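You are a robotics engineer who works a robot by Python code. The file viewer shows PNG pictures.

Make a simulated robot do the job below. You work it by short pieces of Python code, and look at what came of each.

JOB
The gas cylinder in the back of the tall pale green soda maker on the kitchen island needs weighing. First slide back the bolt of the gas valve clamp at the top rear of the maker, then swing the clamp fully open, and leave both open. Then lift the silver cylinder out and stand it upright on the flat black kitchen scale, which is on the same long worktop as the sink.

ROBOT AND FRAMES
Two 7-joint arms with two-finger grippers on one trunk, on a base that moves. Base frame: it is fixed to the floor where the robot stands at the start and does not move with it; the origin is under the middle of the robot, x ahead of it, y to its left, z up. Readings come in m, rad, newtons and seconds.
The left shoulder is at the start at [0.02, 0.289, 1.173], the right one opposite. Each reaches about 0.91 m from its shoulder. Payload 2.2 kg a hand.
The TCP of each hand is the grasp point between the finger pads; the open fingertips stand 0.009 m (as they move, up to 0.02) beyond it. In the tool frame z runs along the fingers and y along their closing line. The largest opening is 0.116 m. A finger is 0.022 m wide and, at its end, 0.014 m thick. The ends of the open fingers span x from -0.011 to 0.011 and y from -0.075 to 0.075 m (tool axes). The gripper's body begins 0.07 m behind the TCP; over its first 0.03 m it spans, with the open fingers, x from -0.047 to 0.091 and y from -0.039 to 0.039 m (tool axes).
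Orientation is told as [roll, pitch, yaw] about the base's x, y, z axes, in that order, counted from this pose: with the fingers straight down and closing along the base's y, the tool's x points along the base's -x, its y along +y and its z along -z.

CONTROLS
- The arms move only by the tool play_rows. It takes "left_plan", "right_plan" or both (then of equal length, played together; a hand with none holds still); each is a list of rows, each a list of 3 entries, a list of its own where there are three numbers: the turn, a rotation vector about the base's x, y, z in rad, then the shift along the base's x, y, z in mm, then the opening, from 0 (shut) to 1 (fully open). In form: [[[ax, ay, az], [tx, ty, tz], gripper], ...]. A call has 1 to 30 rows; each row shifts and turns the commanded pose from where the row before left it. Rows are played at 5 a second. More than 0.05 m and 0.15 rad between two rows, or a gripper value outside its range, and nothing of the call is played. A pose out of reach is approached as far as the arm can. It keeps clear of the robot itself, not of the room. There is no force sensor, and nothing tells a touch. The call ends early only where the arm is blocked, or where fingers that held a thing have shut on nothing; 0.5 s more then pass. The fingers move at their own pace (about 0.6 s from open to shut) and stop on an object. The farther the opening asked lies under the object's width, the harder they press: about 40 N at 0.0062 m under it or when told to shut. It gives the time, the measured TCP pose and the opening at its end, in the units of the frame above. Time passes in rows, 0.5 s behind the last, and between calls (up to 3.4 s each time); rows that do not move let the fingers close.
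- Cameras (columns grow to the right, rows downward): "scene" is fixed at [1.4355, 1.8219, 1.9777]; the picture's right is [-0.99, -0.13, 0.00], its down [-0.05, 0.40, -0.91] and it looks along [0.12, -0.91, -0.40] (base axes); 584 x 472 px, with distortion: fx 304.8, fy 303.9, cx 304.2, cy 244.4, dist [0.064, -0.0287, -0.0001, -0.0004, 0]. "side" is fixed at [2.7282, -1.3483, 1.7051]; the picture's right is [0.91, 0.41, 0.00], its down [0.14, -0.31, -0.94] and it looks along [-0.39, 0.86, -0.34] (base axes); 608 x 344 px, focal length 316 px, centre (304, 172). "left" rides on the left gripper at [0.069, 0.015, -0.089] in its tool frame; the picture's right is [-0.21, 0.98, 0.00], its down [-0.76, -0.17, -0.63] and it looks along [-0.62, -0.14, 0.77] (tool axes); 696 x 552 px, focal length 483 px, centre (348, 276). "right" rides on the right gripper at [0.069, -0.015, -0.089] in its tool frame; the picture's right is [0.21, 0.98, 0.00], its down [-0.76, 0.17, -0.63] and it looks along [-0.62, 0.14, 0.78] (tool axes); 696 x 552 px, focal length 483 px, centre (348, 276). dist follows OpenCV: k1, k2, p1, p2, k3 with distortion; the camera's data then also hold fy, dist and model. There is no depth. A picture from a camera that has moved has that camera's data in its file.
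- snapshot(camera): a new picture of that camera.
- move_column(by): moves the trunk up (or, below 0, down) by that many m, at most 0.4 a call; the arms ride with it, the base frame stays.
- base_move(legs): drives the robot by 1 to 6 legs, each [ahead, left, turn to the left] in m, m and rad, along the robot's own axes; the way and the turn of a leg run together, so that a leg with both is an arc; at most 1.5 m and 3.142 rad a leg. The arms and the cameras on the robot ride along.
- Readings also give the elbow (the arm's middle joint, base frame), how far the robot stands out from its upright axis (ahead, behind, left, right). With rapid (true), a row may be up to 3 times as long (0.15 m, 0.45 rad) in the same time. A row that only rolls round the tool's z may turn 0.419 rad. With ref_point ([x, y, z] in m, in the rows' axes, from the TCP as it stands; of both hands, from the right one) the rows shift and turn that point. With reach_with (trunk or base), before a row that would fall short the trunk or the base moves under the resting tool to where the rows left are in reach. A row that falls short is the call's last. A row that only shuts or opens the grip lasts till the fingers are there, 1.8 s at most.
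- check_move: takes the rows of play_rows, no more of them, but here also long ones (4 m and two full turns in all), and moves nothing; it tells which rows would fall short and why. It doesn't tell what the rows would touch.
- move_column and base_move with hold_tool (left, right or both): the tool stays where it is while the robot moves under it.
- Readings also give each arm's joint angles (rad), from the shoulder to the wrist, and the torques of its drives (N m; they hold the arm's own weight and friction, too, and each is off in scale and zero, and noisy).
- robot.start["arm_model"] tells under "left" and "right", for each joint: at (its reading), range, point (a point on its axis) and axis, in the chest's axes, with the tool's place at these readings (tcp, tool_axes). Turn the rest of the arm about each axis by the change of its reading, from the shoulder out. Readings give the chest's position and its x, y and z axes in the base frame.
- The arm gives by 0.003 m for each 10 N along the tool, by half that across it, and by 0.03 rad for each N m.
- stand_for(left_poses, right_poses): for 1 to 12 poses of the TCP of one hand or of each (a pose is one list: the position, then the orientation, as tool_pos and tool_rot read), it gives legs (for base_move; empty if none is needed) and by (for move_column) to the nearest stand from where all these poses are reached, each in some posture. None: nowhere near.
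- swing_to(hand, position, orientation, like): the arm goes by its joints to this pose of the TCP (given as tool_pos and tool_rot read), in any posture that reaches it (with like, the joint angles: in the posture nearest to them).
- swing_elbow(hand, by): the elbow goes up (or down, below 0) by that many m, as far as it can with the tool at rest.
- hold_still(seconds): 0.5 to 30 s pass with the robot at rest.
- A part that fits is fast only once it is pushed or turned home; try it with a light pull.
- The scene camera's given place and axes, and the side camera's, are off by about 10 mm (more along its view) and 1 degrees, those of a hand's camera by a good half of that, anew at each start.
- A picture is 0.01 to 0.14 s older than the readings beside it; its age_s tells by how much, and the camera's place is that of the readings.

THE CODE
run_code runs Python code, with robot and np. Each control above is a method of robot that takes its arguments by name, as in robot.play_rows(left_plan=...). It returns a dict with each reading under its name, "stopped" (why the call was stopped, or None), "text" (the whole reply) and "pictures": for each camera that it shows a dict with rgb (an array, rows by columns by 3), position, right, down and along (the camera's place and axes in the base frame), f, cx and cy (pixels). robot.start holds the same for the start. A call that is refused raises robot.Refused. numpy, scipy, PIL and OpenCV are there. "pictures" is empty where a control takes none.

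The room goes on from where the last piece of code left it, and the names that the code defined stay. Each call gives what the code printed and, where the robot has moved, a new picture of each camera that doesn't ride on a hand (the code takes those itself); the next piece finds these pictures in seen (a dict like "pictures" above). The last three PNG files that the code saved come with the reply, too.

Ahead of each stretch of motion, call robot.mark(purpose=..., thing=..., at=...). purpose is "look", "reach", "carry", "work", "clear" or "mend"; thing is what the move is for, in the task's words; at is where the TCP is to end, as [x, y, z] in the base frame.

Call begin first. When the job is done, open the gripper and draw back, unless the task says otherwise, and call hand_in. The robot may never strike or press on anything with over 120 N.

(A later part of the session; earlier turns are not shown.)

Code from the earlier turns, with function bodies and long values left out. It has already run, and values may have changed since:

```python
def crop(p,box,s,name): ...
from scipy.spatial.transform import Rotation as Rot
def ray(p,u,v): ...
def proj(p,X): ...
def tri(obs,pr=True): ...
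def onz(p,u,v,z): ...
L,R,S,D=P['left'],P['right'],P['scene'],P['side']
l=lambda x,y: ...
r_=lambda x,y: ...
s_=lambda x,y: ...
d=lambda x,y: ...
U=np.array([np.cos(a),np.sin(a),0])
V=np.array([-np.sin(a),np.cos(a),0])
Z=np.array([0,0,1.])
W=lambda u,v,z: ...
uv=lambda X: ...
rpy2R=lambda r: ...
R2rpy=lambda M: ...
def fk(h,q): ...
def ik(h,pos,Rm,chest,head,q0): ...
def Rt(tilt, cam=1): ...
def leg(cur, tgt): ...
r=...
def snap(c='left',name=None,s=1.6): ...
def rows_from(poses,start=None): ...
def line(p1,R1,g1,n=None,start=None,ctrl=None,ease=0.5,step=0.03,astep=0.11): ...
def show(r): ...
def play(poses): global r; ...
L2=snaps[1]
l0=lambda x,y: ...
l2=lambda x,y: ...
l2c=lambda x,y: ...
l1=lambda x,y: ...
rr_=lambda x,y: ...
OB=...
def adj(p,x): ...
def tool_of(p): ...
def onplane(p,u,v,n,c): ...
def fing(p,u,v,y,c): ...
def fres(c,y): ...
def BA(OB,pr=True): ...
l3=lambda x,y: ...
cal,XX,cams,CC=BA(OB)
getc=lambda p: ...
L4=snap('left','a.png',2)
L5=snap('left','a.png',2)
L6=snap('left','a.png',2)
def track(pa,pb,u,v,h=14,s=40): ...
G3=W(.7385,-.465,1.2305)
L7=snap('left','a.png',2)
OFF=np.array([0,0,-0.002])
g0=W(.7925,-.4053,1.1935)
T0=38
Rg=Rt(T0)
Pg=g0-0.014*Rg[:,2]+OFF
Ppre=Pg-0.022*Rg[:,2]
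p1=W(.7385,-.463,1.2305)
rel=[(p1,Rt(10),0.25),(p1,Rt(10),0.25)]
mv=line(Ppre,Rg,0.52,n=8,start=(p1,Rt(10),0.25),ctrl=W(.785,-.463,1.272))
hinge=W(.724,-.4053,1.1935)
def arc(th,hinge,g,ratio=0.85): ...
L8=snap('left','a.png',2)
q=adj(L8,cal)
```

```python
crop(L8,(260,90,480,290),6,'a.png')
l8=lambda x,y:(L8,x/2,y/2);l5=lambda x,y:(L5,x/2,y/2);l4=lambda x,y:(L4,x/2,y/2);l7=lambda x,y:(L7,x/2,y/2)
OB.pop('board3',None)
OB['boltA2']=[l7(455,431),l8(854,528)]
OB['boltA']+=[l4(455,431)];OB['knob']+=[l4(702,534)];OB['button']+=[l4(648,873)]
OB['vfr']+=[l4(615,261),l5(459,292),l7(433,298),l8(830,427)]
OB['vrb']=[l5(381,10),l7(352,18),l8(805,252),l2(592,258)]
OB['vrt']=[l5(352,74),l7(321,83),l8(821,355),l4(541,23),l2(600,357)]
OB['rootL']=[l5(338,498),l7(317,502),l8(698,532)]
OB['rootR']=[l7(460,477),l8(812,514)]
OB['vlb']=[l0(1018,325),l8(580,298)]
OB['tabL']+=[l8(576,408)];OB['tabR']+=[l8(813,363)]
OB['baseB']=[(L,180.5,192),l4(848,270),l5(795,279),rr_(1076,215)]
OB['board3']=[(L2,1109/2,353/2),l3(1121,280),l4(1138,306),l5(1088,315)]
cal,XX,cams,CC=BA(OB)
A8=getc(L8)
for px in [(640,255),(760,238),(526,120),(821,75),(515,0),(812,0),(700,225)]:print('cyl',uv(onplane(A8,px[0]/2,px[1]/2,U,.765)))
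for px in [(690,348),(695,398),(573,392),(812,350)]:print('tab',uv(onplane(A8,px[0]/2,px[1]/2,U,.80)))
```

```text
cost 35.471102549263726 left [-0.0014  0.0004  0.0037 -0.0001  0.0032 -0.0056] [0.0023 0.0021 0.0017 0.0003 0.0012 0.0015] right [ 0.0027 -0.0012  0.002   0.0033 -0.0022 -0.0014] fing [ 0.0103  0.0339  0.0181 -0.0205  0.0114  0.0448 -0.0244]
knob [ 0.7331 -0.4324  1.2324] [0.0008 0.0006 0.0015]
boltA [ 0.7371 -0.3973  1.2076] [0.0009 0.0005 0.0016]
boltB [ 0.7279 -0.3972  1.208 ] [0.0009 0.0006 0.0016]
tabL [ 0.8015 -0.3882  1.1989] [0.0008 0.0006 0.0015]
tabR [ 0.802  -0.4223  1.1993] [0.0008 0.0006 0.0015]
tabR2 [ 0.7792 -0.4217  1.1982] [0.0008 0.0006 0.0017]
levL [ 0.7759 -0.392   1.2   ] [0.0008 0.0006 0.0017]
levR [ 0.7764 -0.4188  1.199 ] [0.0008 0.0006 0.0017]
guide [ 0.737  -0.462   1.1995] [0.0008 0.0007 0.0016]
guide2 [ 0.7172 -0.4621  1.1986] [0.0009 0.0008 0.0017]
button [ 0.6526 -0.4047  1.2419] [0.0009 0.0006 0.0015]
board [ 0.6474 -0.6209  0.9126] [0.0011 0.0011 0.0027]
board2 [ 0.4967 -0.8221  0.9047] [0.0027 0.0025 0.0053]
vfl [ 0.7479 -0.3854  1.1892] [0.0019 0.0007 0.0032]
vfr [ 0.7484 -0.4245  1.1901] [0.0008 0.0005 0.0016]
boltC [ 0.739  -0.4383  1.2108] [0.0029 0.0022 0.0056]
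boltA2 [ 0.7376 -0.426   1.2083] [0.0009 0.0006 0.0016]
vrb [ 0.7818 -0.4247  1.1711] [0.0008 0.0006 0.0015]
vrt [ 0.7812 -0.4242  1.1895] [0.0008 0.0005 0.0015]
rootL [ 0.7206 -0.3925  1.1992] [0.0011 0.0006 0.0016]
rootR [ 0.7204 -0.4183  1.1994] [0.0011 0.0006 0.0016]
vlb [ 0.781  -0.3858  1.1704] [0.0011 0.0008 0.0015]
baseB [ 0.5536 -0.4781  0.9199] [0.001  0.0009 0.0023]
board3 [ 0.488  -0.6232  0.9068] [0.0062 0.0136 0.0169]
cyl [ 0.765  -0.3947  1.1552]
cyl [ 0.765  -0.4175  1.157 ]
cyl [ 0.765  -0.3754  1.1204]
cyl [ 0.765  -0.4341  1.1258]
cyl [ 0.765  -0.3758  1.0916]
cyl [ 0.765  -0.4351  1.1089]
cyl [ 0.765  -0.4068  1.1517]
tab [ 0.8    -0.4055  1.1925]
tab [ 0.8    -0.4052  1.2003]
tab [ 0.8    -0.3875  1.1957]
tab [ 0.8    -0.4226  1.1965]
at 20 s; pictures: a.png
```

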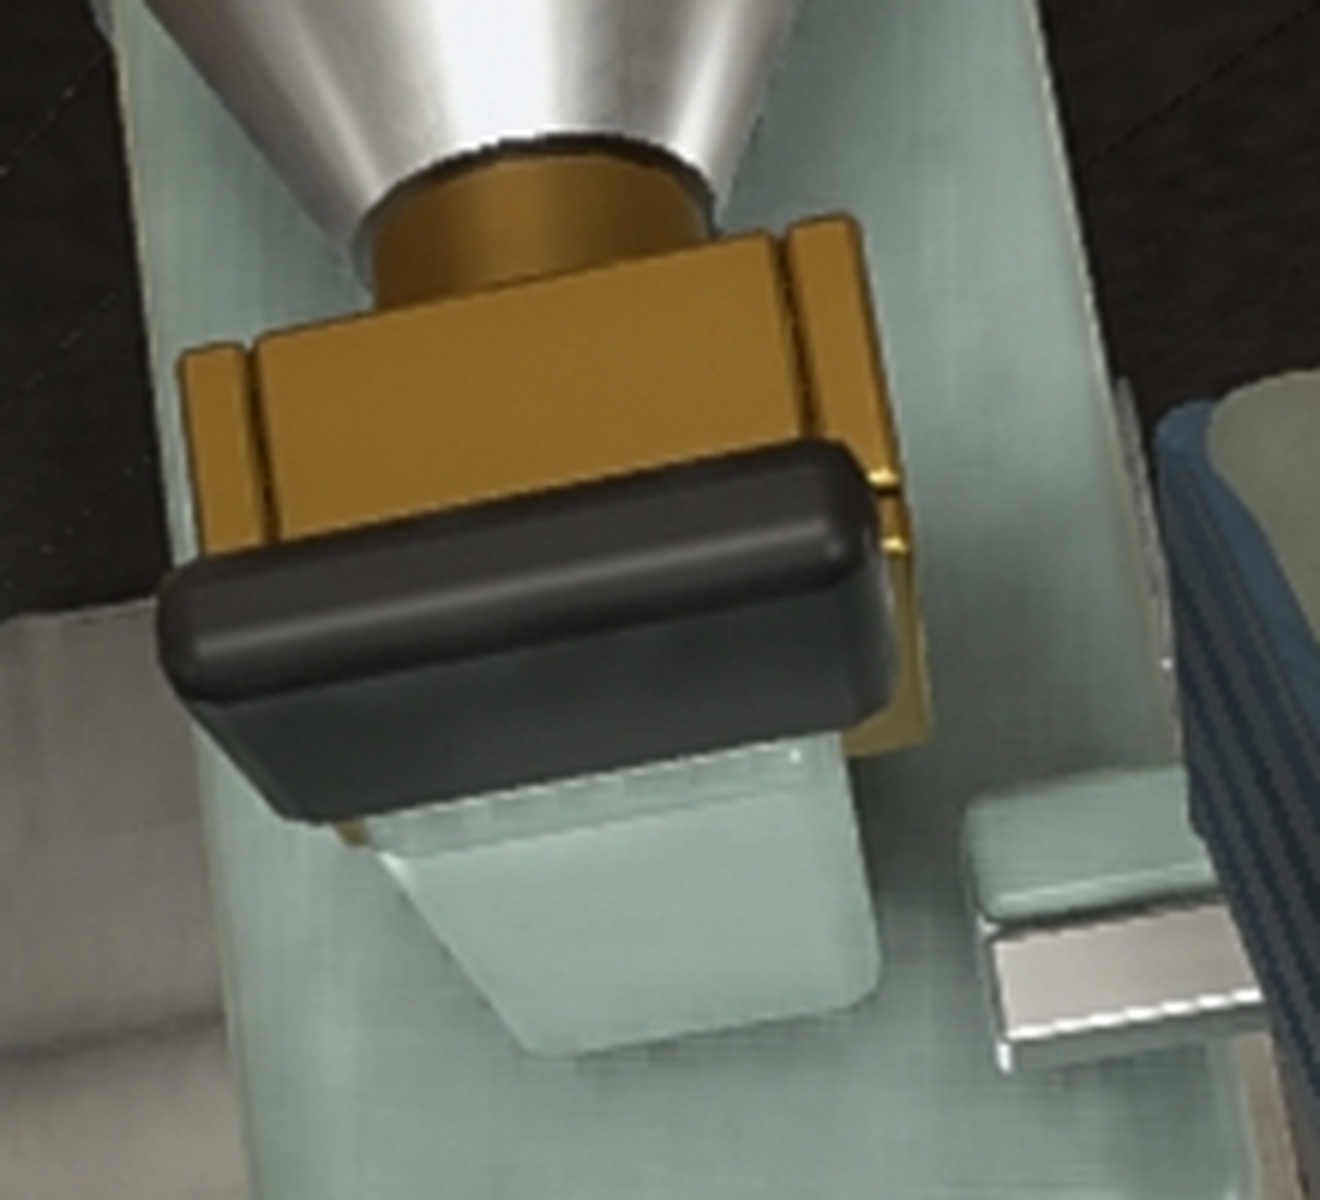

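```python
g0=W(.7935,-.4050,1.1955);hinge=W(.7205,-.4050,1.195)
Pg=g0-0.014*Rg[:,2]+OFF
robot.mark(purpose='reach',thing='gas valve clamp',at=list(Pg))
play(line(Pg,Rg,0.45,n=3)+[(Pg,Rg,0.275)]);L9=snap('left','a.png',2)
```

```text
t 22.2 stopped None tcp uv [ 0.8019 -0.4057  1.2063] err mm [-0.1876 -0.7162  1.7678] rot err [0.0047 0.0048 0.0032] w 0.0354
  q [2.063, 0.962, 0.607, 0.792, -0.545, -1.902, -2.386] tau [16.35, -8.31, 6.73, -4.66, 0.35, -0.63, 0.15] elbow [ 0.655  -0.2019  1.4166] chest z 1.3312
at 22 s; pictures: scene, side, a.png
```

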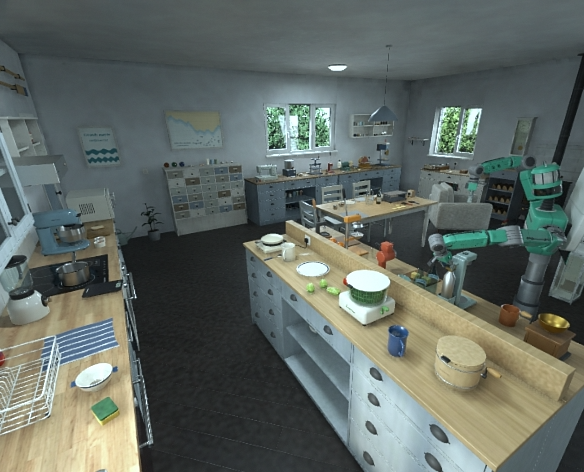

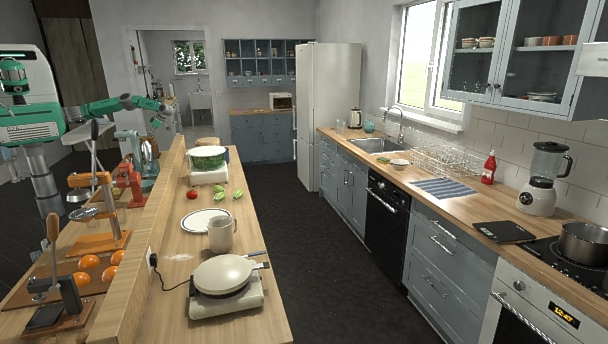

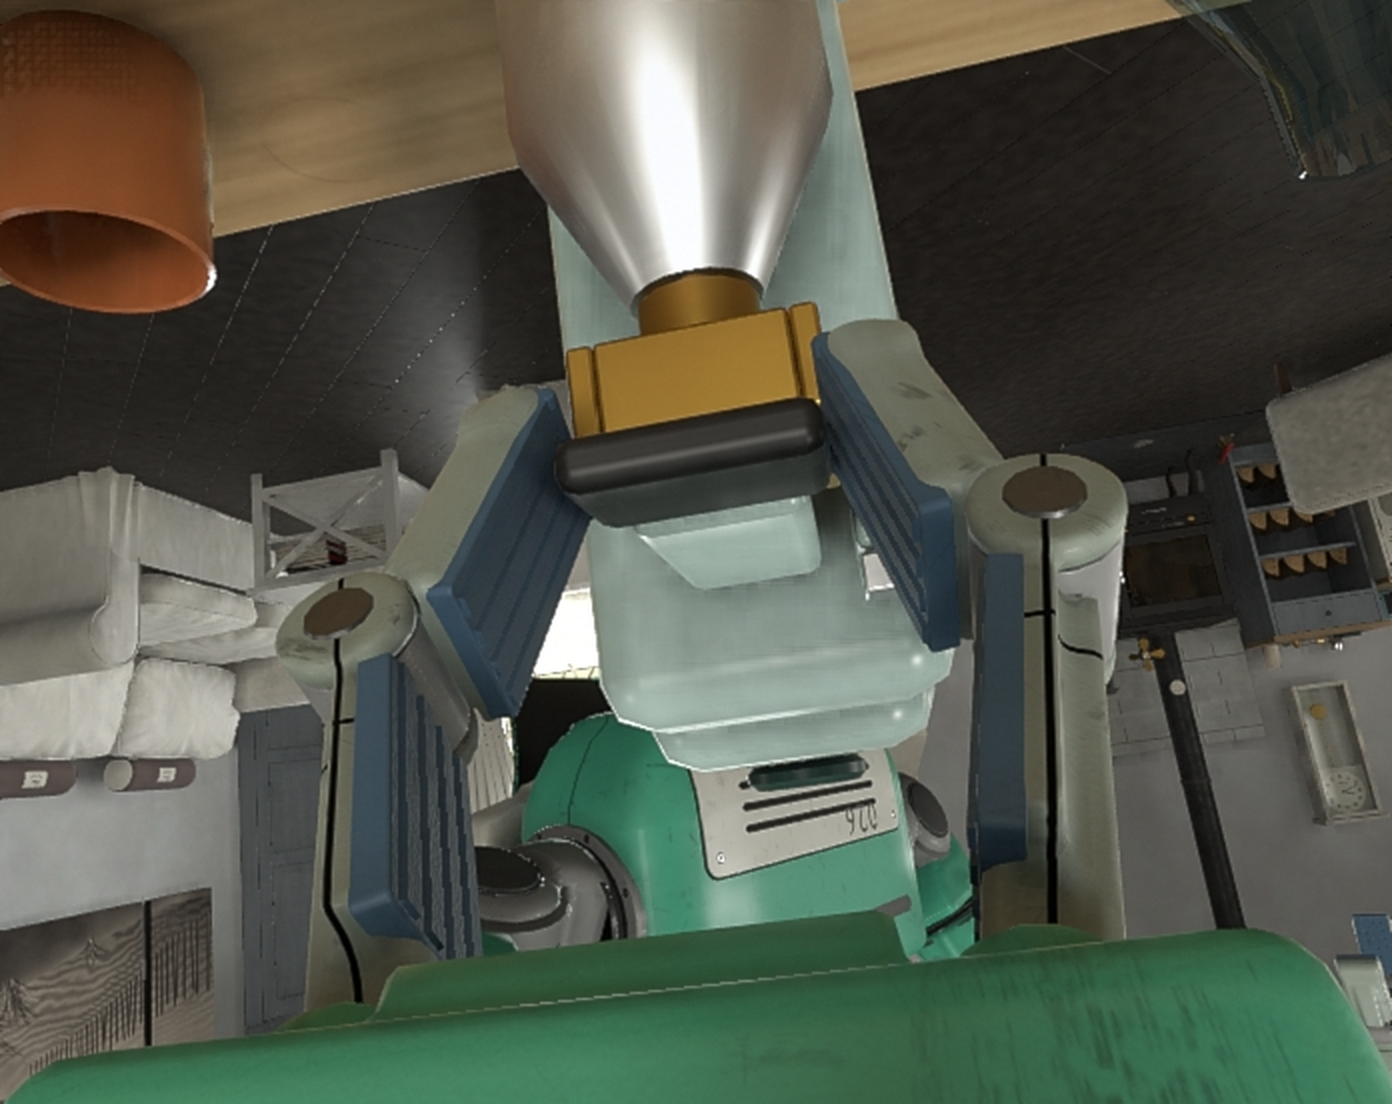

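```python
robot.mark(purpose='work',thing='gas valve clamp',at=list(arc(90,hinge,0)[0]))
play([arc(t,hinge,.275) for t in [2,5,9,14,19,24,29,34,39,44,49,53,57,60]]);L10=snap('left','a.png',2)
def lev(p,th,hg=None):
    hg=hinge if hg is None else hg
    Q=Rot.from_rotvec(-V*np.radians(th)).as_matrix();q=adj(p,cal)
    return {k:np.round(proj(q,hg+Q@(XX[k]-hg))*2) for k in ['tabL','tabR','tabR2','levL','levR','rootL','rootR']}
print(lev(L9,0));print(lev(L10,60))
```

```text
t 25.6 stopped None tcp uv [ 0.7521 -0.4057  1.2712] err mm [-1.2937 -0.6974  1.089 ] rot err [-0.0019 -0.0001  0.0045] w 0.0354
  q [2.805, 1.143, 0.426, 1.782, -1.395, -1.511, -1.688] tau [10.73, -16.41, 10.37, -3.03, -0.2, 0.01, 0.05] elbow [ 0.6239 -0.0787  1.4762] chest z 1.3304
{'tabL': array([568., 478.]), 'tabR': array([835., 431.]), 'tabR2': array([834., 476.]), 'levL': array([642., 527.]), 'levR': array([816., 489.]), 'rootL': array([703., 584.]), 'rootR': array([827., 565.])}
{'tabL': array([562., 484.]), 'tabR': array([825., 439.]), 'tabR2': array([821., 459.]), 'levL': array([633., 507.]), 'levR': array([803., 469.]), 'rootL': array([688., 529.]), 'rootR': array([810., 509.])}
at 26 s; pictures: scene, side, a.png
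```

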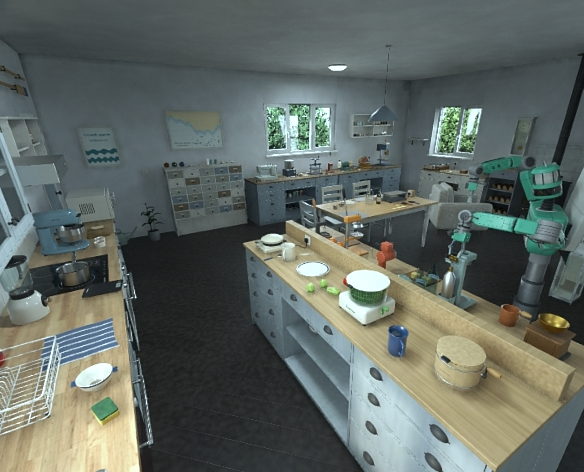

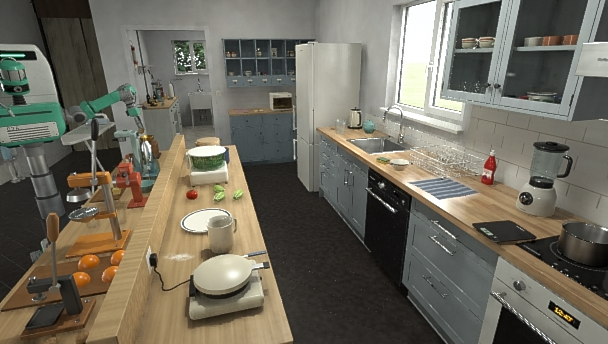

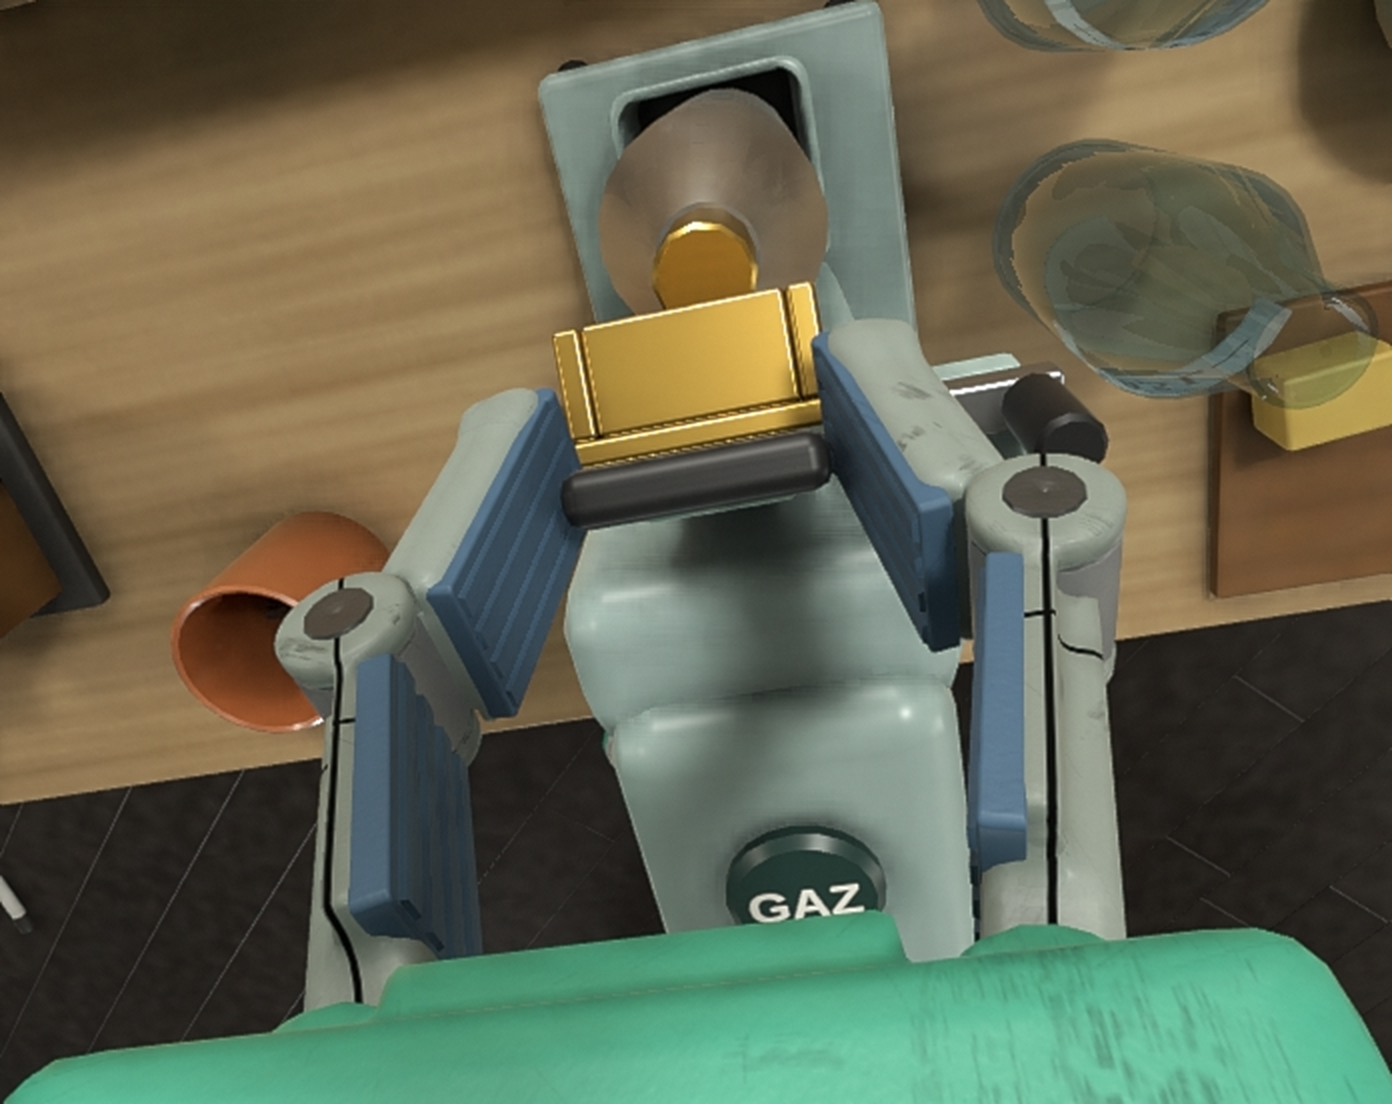

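```python
play([arc(t,hinge,.275) for t in [63,67,71,75,78,80,82]]);L11=snap('left','a.png',2)
print(lev(L11,82))
def capang(p,pl,pr):
    q=adj(p,cal);best=[]
    for th in np.arange(0,130,.25):
        Q=Rot.from_rotvec(-V*np.radians(th)).as_matrix()
        best.append((np.linalg.norm(proj(q,hinge+Q@(XX['vlb']-hinge))*2-pl)+np.linalg.norm(proj(q,hinge+Q@(XX['vrb']-hinge))*2-pr),th))
    return min(best)
print(capang(L9,(568,351),(817,302)),capang(L10,(553,335),(811,282)))
```

```text
t 27.3 stopped None tcp uv [ 0.7239 -0.4061  1.2763] err mm [ 1.0729 -1.051  -0.9705] rot err [-0.0025 -0.0027  0.0074] w 0.0354
  q [2.751, 1.222, 0.581, 2.072, -1.763, -1.646, -1.415] tau [12.49, -15.53, 11.03, -1.41, -0.02, -1.2, 0.17] elbow [ 0.6331 -0.0644  1.4515] chest z 1.3298
{'tabL': array([562., 521.]), 'tabR': array([830., 476.]), 'tabR2': array([824., 482.]), 'levL': array([632., 528.]), 'levR': array([805., 491.]), 'rootL': array([686., 529.]), 'rootR': array([809., 510.])}
(np.float64(13.582910474553099), np.float64(1.25)) (np.float64(7.698637733108083), np.float64(61.75))
at 27 s; pictures: scene, side, a.png
```

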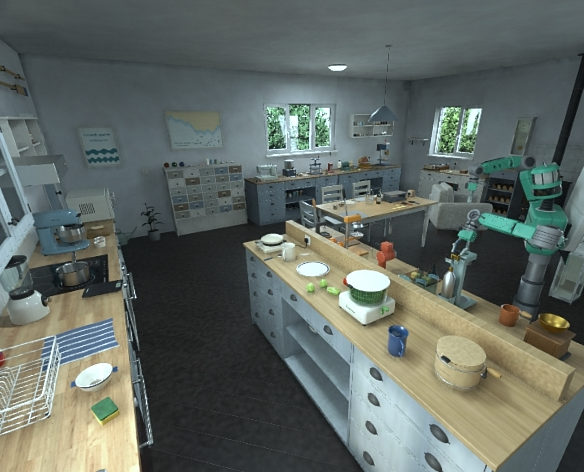

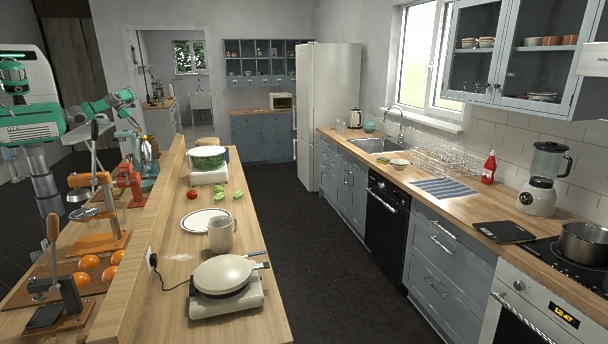

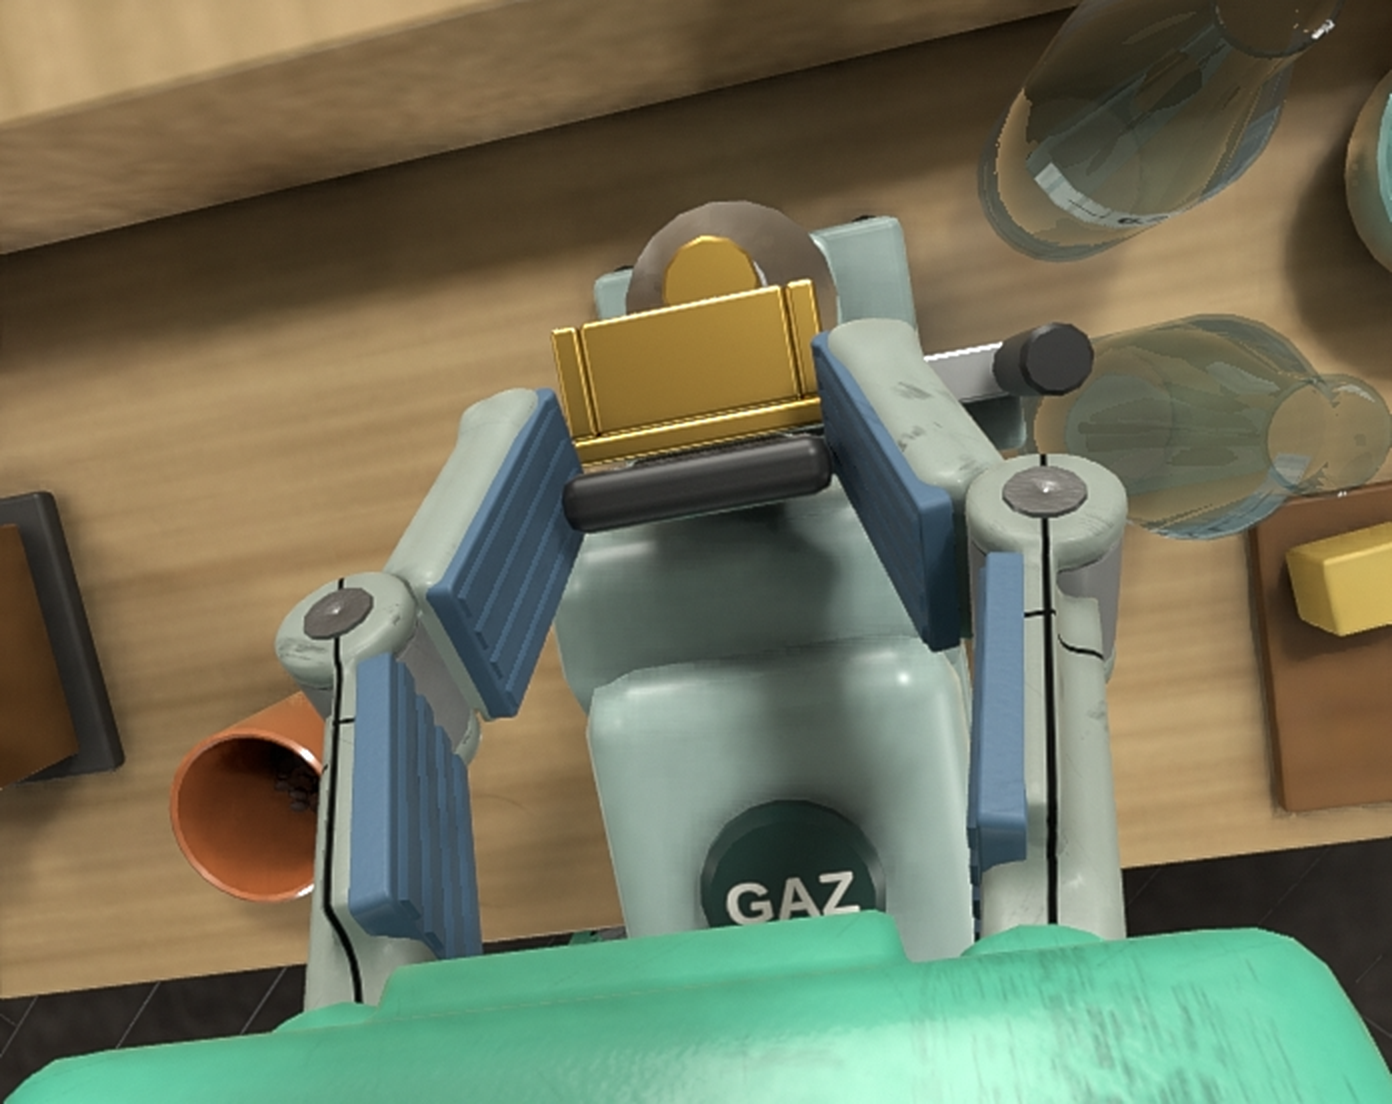

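```python
print(capang(L11,(551,331),(813,278)))
def arc2(th,g=.275):
    p_,R_,_=arc(th,hinge,g);return p_+np.array([0,0,-.0015]),R_,g
play([arc2(t) for t in [84.5,87,89]]);L12=snap('left','a.png',2)
def captrack(pa,pb,pl,pr):
    pl=np.array(pl)+2*track(pa,pb,pl[0]/2+6,pl[1]/2+8,h=9);pr=np.array(pr)+2*track(pa,pb,pr[0]/2-10,pr[1]/2+8,h=9);return pl,pr
cl,cr=captrack(L11,L12,(551,331),(813,278));print(cl,cr,capang(L12,cl,cr))
```

```text
(np.float64(4.387442929376492), np.float64(80.5))
t 28.4 stopped None tcp uv [ 0.72   -0.4061  1.2779] err mm [ 7.2534 -1.0787  2.3178] rot err [-0.0031 -0.0139  0.0075] w 0.0354
  q [2.751, 1.19, 0.564, 2.155, -1.857, -1.665, -1.321] tau [8.58, -14.46, 9.85, 3.08, 2.91, 0.34, 0.25] elbow [ 0.6318 -0.0703  1.4599] chest z 1.3293
[513.0006 400.8743] [852.1165 310.0652] (np.float64(88.45830929611012), np.float64(91.5))
at 28 s; pictures: scene, side, a.png
```

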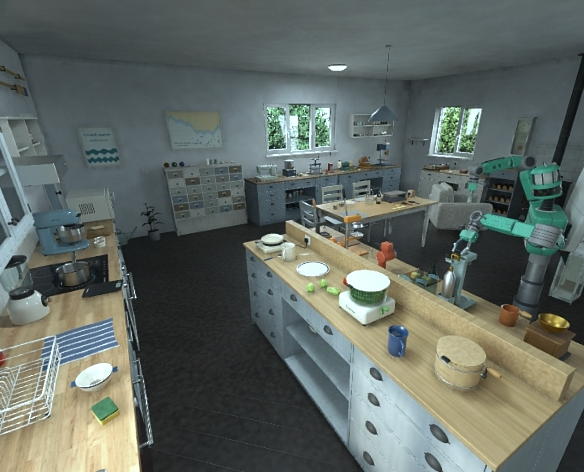

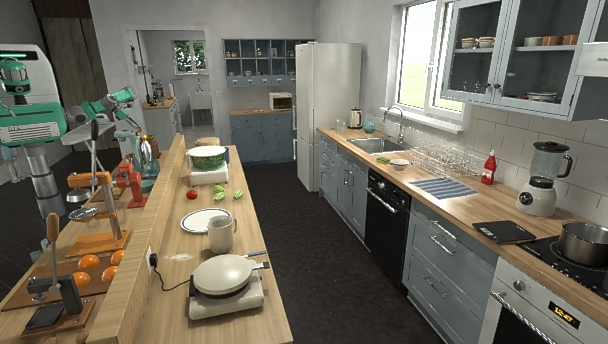

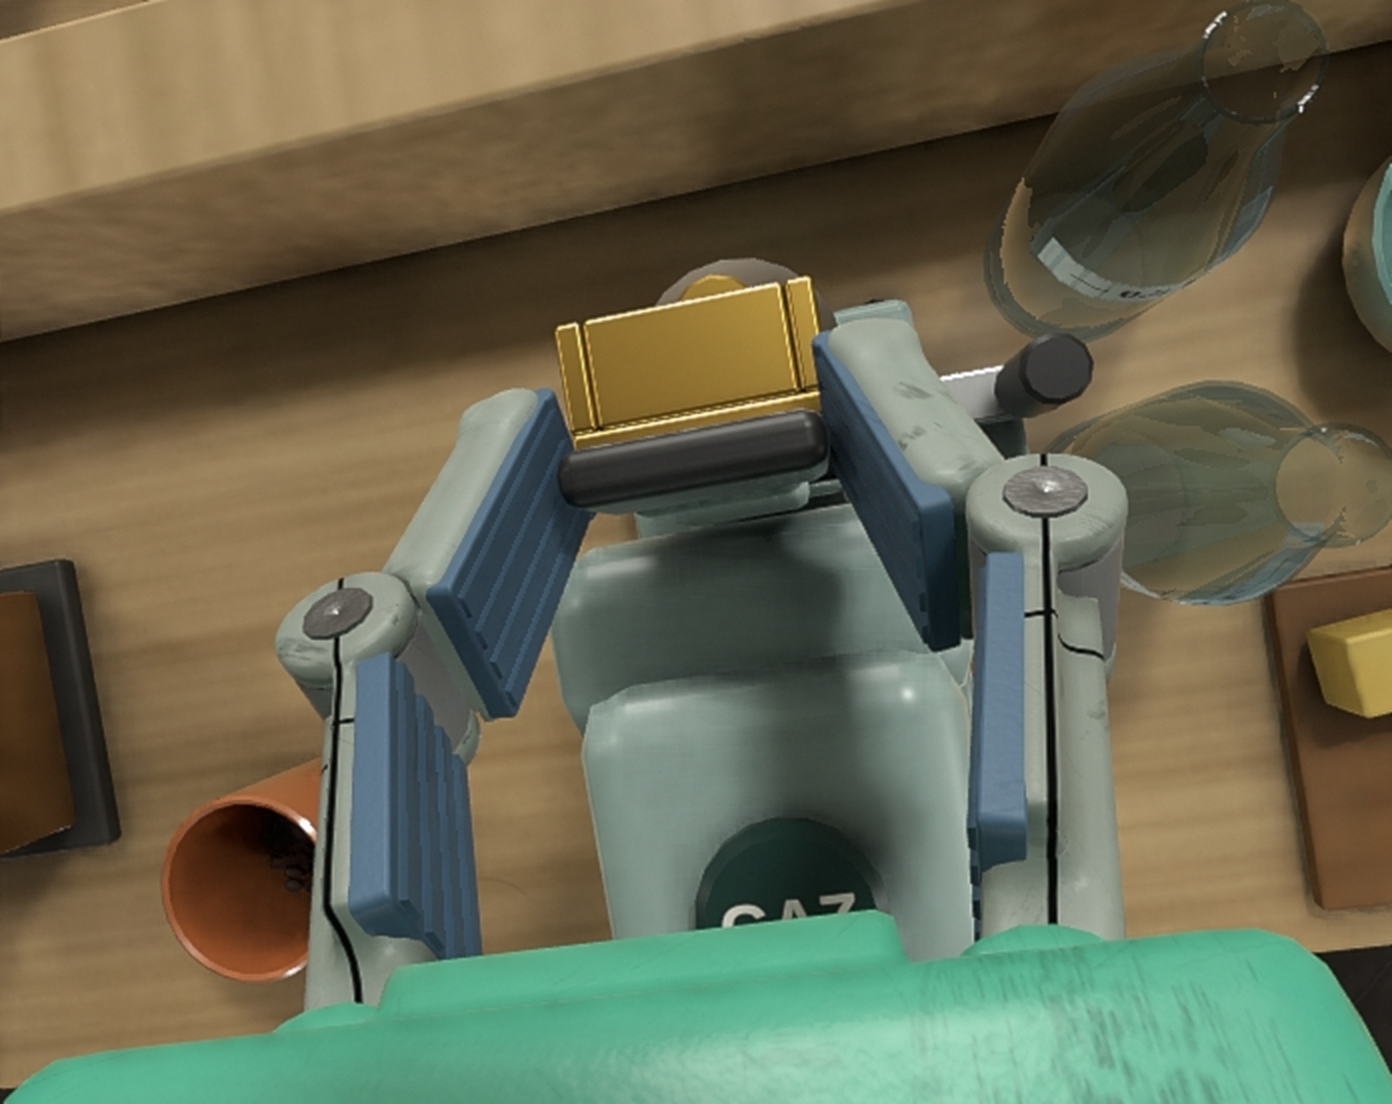

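```python
print(capang(L12,(555,328),(811,275)))
crop(L10,(260,0,470,180),6,'a.png');crop(L11,(280,85,470,190),6,'b.png');crop(L,(290,190,400,360),7,'c.png')
```

```text
(np.float64(5.253730304728373), np.float64(83.25))
at 28 s; pictures: a.png, b.png, c.png
```

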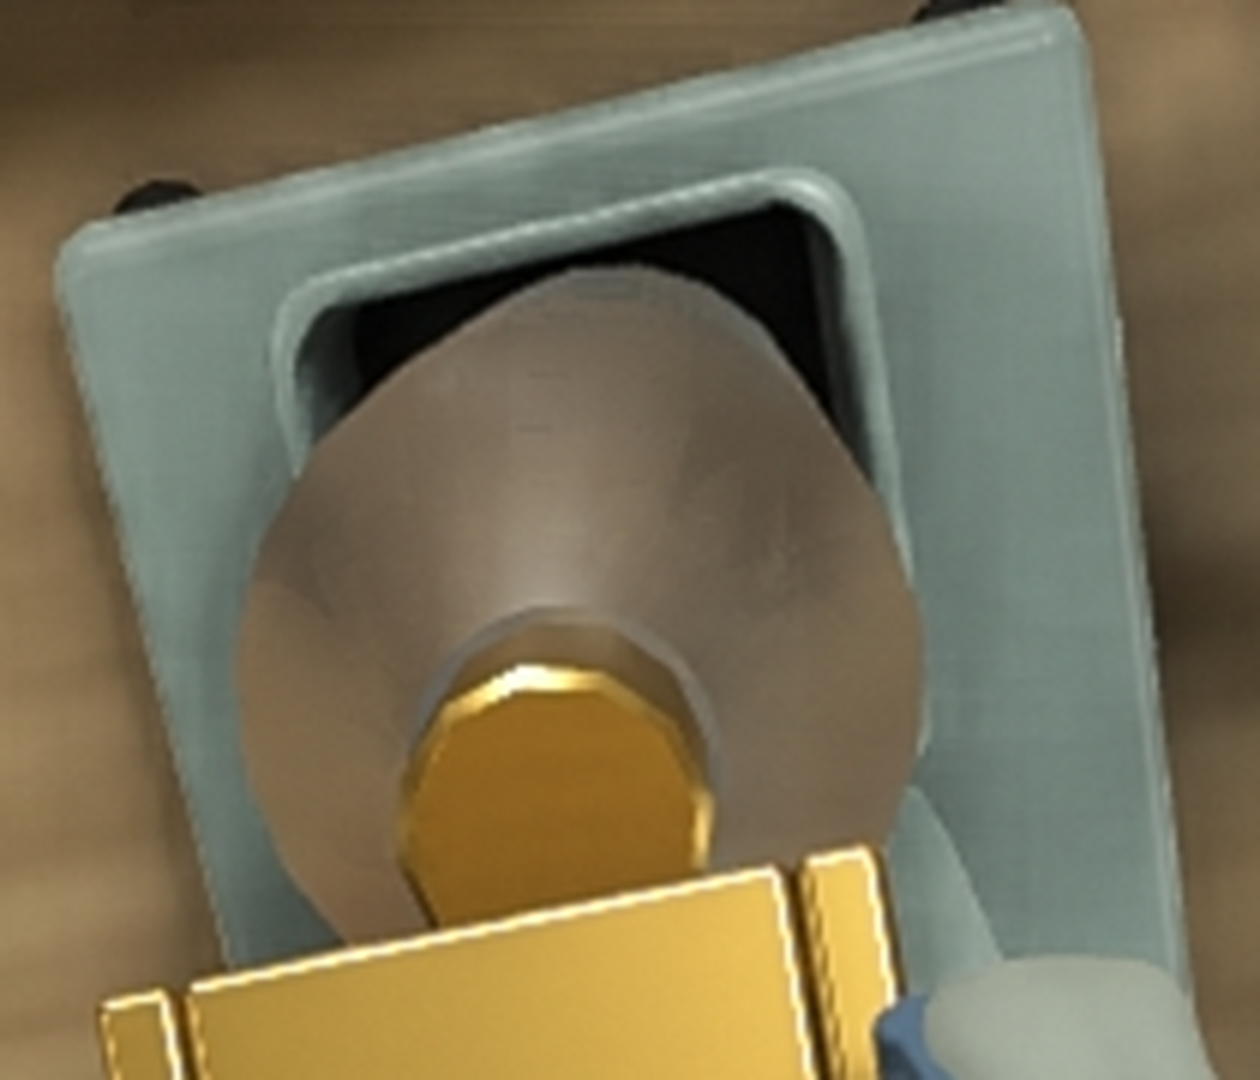

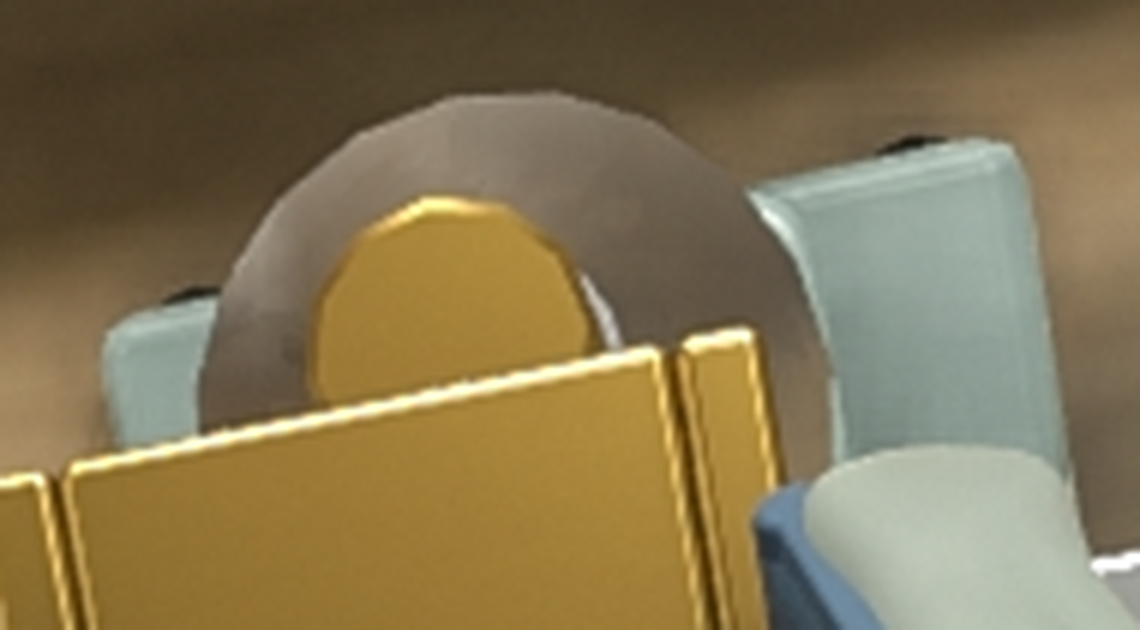

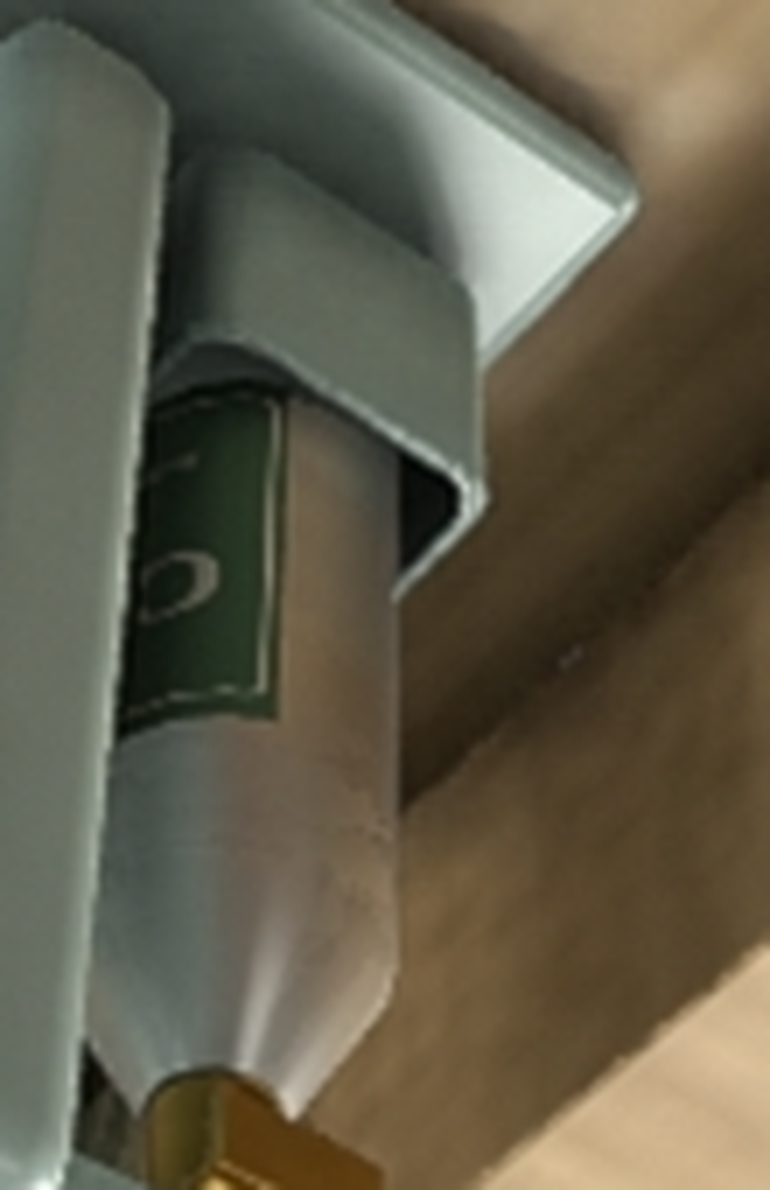

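```python
A10=adj(L10,cal);A11=adj(L11,cal);A12=adj(L12,cal);A0=getc(L);A9=adj(L9,cal)
a10=lambda x,y:(A10,260+x/6,y/6);a11=lambda x,y:(A11,280+x/6,85+y/6);a0=lambda x,y:(A0,290+x/7,190+y/7)
print('neck top',uv(tri([a10(556,826),a11(452,342)])))
for z in (1.175,1.18,1.185):print(uv(onz(*a10(556,826),z)),uv(onz(*a11(452,342),z)),uv(onz(*a10(398,850),z)),uv(onz(*a10(712,800),z)))
print('pocket corner',uv(tri([a10(290,295),a0(487,500)])),uv(tri([a10(310,320),a0(460,500)])))
print('base corner',uv(tri([a10(68,255),a0(632,210),a11(110,335)])),uv(tri([a10(1068,25),a11(1008,155)])))
zp=uv(tri([a10(290,295),a0(487,500)],False))[2]
for px in [(530,265),(520,228),(295,400),(275,400),(850,300),(870,300),(610,263)]:print('rim',uv(onz(*a10(*px),zp)))
for px in [(200,325),(215,342),(160,385)]:print('rim front',uv(onz(*a0(*px),zp)))
for px in [(470,290),(250,150),(487,500)]:print('pocket side',uv(onplane(*a0(*px),V,-.368)))
for px in [(238,740),(922,630)]:print('shoulder',uv(onz(*a10(*px),1.123)))
print('shoulder',uv(onz(*a11(470,95),1.123)),uv(onz(*a11(198,420),1.123)),uv(onz(*a11(828,350),1.123)))
print('div foot',uv(onz(A11,0,255/2,.9)),uv(onz(A11,1070/2,8/2,.9)),uv(onz(A12,0,343/2,.9)))
ud=uv(onz(A12,0,343/2,.9))[0]
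print('div top',uv(onplane(A11,0,130/2,U,ud)),uv(onplane(A12,0,215/2,U,ud)),uv(onplane(A0,1392/2,170/2,U,ud)),uv(onplane(A0,720/2,718/2,U,ud)))
print('bottles',uv(tri([(A11,1330/2,436/2),(A5:=adj(L5,cal),1160/2,160/2)])),uv(onz(A12,1264/2,62/2,1.13)))
for px in [(632,305),(768,282),(512,150),(832,95)]:print('cyl',uv(onplane(A9,px[0]/2,px[1]/2,U,.762)))
```

```text
[0.8493 0.1724 1.1869] [array([0., 0.]), array([-0.,  0.])]
neck top [ 0.7657 -0.4059  1.1869]
[ 0.7636 -0.405   1.175 ] [ 0.7675 -0.405   1.175 ] [ 0.7642 -0.3938  1.175 ] [ 0.7632 -0.416   1.175 ]
[ 0.7645 -0.4054  1.18  ] [ 0.7667 -0.4054  1.18  ] [ 0.7651 -0.3944  1.18  ] [ 0.7641 -0.4161  1.18  ]
[ 0.7654 -0.4057  1.185 ] [ 0.766  -0.4057  1.185 ] [ 0.766 -0.395  1.185] [ 0.765  -0.4162  1.185 ]
[0.8546 0.2185 0.9938] [array([1.5, 1.5]), array([1. , 0.1])]
[0.8531 0.2142 0.9946] [array([2.4, 2.4]), array([1.7, 0.1])]
pocket corner [ 0.7991 -0.3736  0.9938] [ 0.7951 -0.376   0.9946]
[0.8399 0.2565 0.9246] [array([ 0.6, -0.1]), array([2.5, 0.8]), array([1.9, 3.5])]
[0.9269 0.148  0.9496] [array([-0.1,  0.1]), array([ 0., -0.])]
base corner [ 0.8119 -0.3349  0.9246] [ 0.8102 -0.474   0.9496]
rim [ 0.7974 -0.4021  0.9938]
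rim [ 0.8016 -0.4018  0.9938]
rim [ 0.7887 -0.3706  0.9938]
rim [ 0.7892 -0.3681  0.9938]
rim [ 0.7857 -0.4393  0.9938]
rim [ 0.7852 -0.4416  0.9938]
rim [ 0.7956 -0.4116  0.9938]
rim front [ 0.7277 -0.3752  0.9938]
rim front [ 0.7323 -0.3767  0.9938]
rim front [ 0.7299 -0.3915  0.9938]
pocket side [ 0.7896 -0.368   0.9342]
pocket side [ 0.7318 -0.368   0.9357]
pocket side [ 0.7924 -0.368   1.0047]
shoulder [ 0.7671 -0.3756  1.123 ]
shoulder [ 0.7642 -0.4348  1.123 ]
shoulder [ 0.796  -0.4069  1.123 ] [ 0.7727 -0.3769  1.123 ] [ 0.7676 -0.4348  1.123 ]
div foot [ 0.8974 -0.0103  0.9   ] [ 0.8969 -0.5724  0.9   ] [0.8944 0.0184 0.9   ]
div top [ 0.8944 -0.1422  1.0432] [ 0.8944 -0.1154  1.0403] [0.8944 0.0284 1.046 ] [ 0.8944 -0.4945  1.0386]
[0.8967 0.019  1.1234] [array([-0.2, -0. ]), array([0.2, 0. ])]
bottles [ 0.705  -0.5545  1.1234] [ 0.8126 -0.5499  1.13  ]
cyl [ 0.762  -0.3924  1.1559]
cyl [ 0.762  -0.4165  1.1569]
cyl [ 0.762  -0.3735  1.1198]
cyl [ 0.762  -0.4331  1.1236]
at 28 s; pictures: none, as the robot has not moved
```

```python
CY=W(.765,-.405,0)
def Rgr(t,psi):return Rot.from_euler('z',np.radians(psi)).as_matrix()@Rt(t)
def liftposes(Pg,Rg,g):
    out=[];piv=CY+np.array([0,0,.997])
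    for h,tl,du,dv in [(.004,0,0,0),(.012,.3,0,0),(.024,1,.0005,0),(.038,1.8,.001,0),(.053,2.5,.001,0),(.068,3,.001,0),(.083,3.3,.001,0),(.097,3,.006,.002),(.11,2,.016,.012),(.122,1,.024,.03),(.133,0,.028,.055),(.143,0,.026,.085)]:
        Q=Rot.from_rotvec(V*np.radians(tl)).as_matrix()
        out.append((piv+Q@(Pg+h*Z-piv)+du*U+dv*V,Q@Rg,g))
    return out
chest=np.array(r['chest position']);hd=r['robot x, y, heading'][2]
for t,psi in [(45,0),(45,15),(45,25),(50,25),(50,30),(55,30)]:
    Rg2=Rgr(t,psi);P2=CY+1.103*Z-0.003*Rg2[:,2]
    q=np.array([2.06,.96,.6,.8,-.5,-1.9,-2.4]);print(t,psi)
    lp=liftposes(P2,Rg2,0)
    for p_,R_ in [(P2-.055*Rg2[:,2],Rg2),(P2,Rg2),lp[6][:2],lp[9][:2],lp[11][:2]]:
        q,e,el=ik('left',p_,R_,chest,hd,q);print('  ',uv(p_),np.round(q,2),round(e,3),uv(el))
```

```text
45 0
   [ 0.806 -0.405  1.144] [ 1.81  0.83  0.42  0.55 -0.22 -1.96 -2.58] 0.003 [ 0.6603 -0.2523  1.3636]
   [ 0.7671 -0.405   1.1051] [ 1.93  0.91  0.39  0.89 -0.27 -1.73 -2.52] 0.0 [ 0.6649 -0.2207  1.3856]
   [ 0.7791 -0.405   1.1877] [ 2.    0.89  0.39  0.77 -0.24 -1.95 -2.47] 0.0 [ 0.6605 -0.2243  1.4056]
   [ 0.7951 -0.375   1.227 ] [ 2.17  0.79 -0.05  0.79 -0.02 -1.96 -2.64] 0.029 [ 0.6463 -0.2312  1.4505]
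   [ 0.7931 -0.32    1.2481] [ 2.37  0.85 -0.17  0.92 -0.11 -1.94 -2.67] 0.0 [ 0.6416 -0.1869  1.4798]
45 15
   [ 0.8046 -0.3944  1.144 ] [ 1.93  1.04  0.61  0.8  -0.36 -1.77 -2.27] 0.0 [ 0.6712 -0.181   1.3768]
   [ 0.767  -0.4045  1.1051] [ 1.96  1.09  0.59  1.03 -0.39 -1.59 -2.22] 0.0 [ 0.6722 -0.1601  1.3757]
   [ 0.779  -0.4045  1.1877] [ 2.06  1.07  0.6   0.93 -0.36 -1.79 -2.14] 0.0 [ 0.6687 -0.164   1.3977]
   [ 0.7951 -0.3745  1.2271] [ 2.18  1.11  0.58  0.91 -0.43 -1.87 -2.13] 0.0 [ 0.6658 -0.1429  1.4112]
   [ 0.793  -0.3195  1.2481] [ 2.39  1.25  0.55  1.02 -0.59 -1.93 -2.07] 0.0 [ 0.6601 -0.0858  1.407 ]
45 25
   [ 0.8022 -0.3877  1.144 ] [ 2.05  1.15  0.56  0.96 -0.37 -1.63 -2.1 ] 0.0 [ 0.6707 -0.1379  1.3839]
   [ 0.7669 -0.4041  1.1051] [ 2.04  1.18  0.55  1.13 -0.39 -1.47 -2.07] 0.0 [ 0.671  -0.1286  1.378 ]
   [ 0.7789 -0.4041  1.1877] [ 2.16  1.15  0.57  1.04 -0.36 -1.66 -1.98] 0.0 [ 0.6676 -0.1305  1.3995]
   [ 0.7949 -0.3741  1.2271] [ 2.29  1.19  0.55  1.02 -0.45 -1.75 -1.95] 0.0 [ 0.6635 -0.1091  1.4089]
   [ 0.7929 -0.3191  1.2481] [ 2.5   1.35  0.55  1.11 -0.62 -1.84 -1.87] 0.0 [ 0.6556 -0.0551  1.392 ]
50 25
   [ 0.8053 -0.3862  1.1403] [ 1.94  1.12  0.6   0.86 -0.27 -1.71 -2.16] 0.0 [ 0.6728 -0.1516  1.3705]
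   [ 0.7671 -0.404   1.1049] [ 1.96  1.16  0.59  1.06 -0.29 -1.53 -2.12] 0.0 [ 0.6726 -0.1368  1.3685]
   [ 0.7791 -0.404   1.1875] [ 2.08  1.15  0.6   0.98 -0.28 -1.72 -2.01] 0.0 [ 0.6697 -0.1375  1.3903]
   [ 0.7951 -0.374   1.2269] [ 2.21  1.19  0.59  0.96 -0.36 -1.8  -1.98] 0.0 [ 0.6661 -0.1167  1.4011]
   [ 0.7931 -0.319   1.2479] [ 2.42  1.34  0.58  1.05 -0.53 -1.88 -1.9 ] 0.0 [ 0.6582 -0.0622  1.3889]
50 30
   [ 0.8035 -0.3828  1.1403] [ 2.02  1.18  0.58  0.95 -0.29 -1.62 -2.08] 0.0 [ 0.6714 -0.1271  1.3739]
   [ 0.767  -0.4039  1.1049] [ 2.01  1.21  0.57  1.13 -0.3  -1.46 -2.05] 0.0 [ 0.6711 -0.119   1.3695]
   [ 0.779  -0.4039  1.1875] [ 2.14  1.19  0.58  1.05 -0.29 -1.64 -1.93] 0.0 [ 0.6682 -0.1186  1.3905]
   [ 0.795  -0.3739  1.2269] [ 2.28  1.24  0.57  1.02 -0.38 -1.73 -1.9 ] 0.0 [ 0.664  -0.0975  1.3986]
   [ 0.793  -0.3189  1.2479] [ 2.48  1.4   0.59  1.11 -0.57 -1.83 -1.8 ] 0.0 [ 0.6548 -0.0451  1.3781]
55 30
   [ 0.8061 -0.3812  1.1363] [ 1.91  1.16  0.61  0.85 -0.18 -1.7  -2.13] 0.0 [ 0.6735 -0.14    1.3608]
   [ 0.7671 -0.4038  1.1047] [ 1.93  1.19  0.6   1.06 -0.21 -1.52 -2.1 ] 0.0 [ 0.6727 -0.1267  1.3602]
   [ 0.7791 -0.4038  1.1873] [ 2.07  1.19  0.62  0.99 -0.21 -1.69 -1.97] 0.0 [ 0.6701 -0.1245  1.3817]
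   [ 0.7951 -0.3738  1.2266] [ 2.2   1.23  0.6   0.97 -0.29 -1.77 -1.93] 0.0 [ 0.6663 -0.1038  1.3911]
   [ 0.7931 -0.3188  1.2477] [ 2.39  1.39  0.63  1.05 -0.48 -1.86 -1.83] 0.0 [ 0.6569 -0.0508  1.3754]
at 28 s; pictures: none, as the robot has not moved
```

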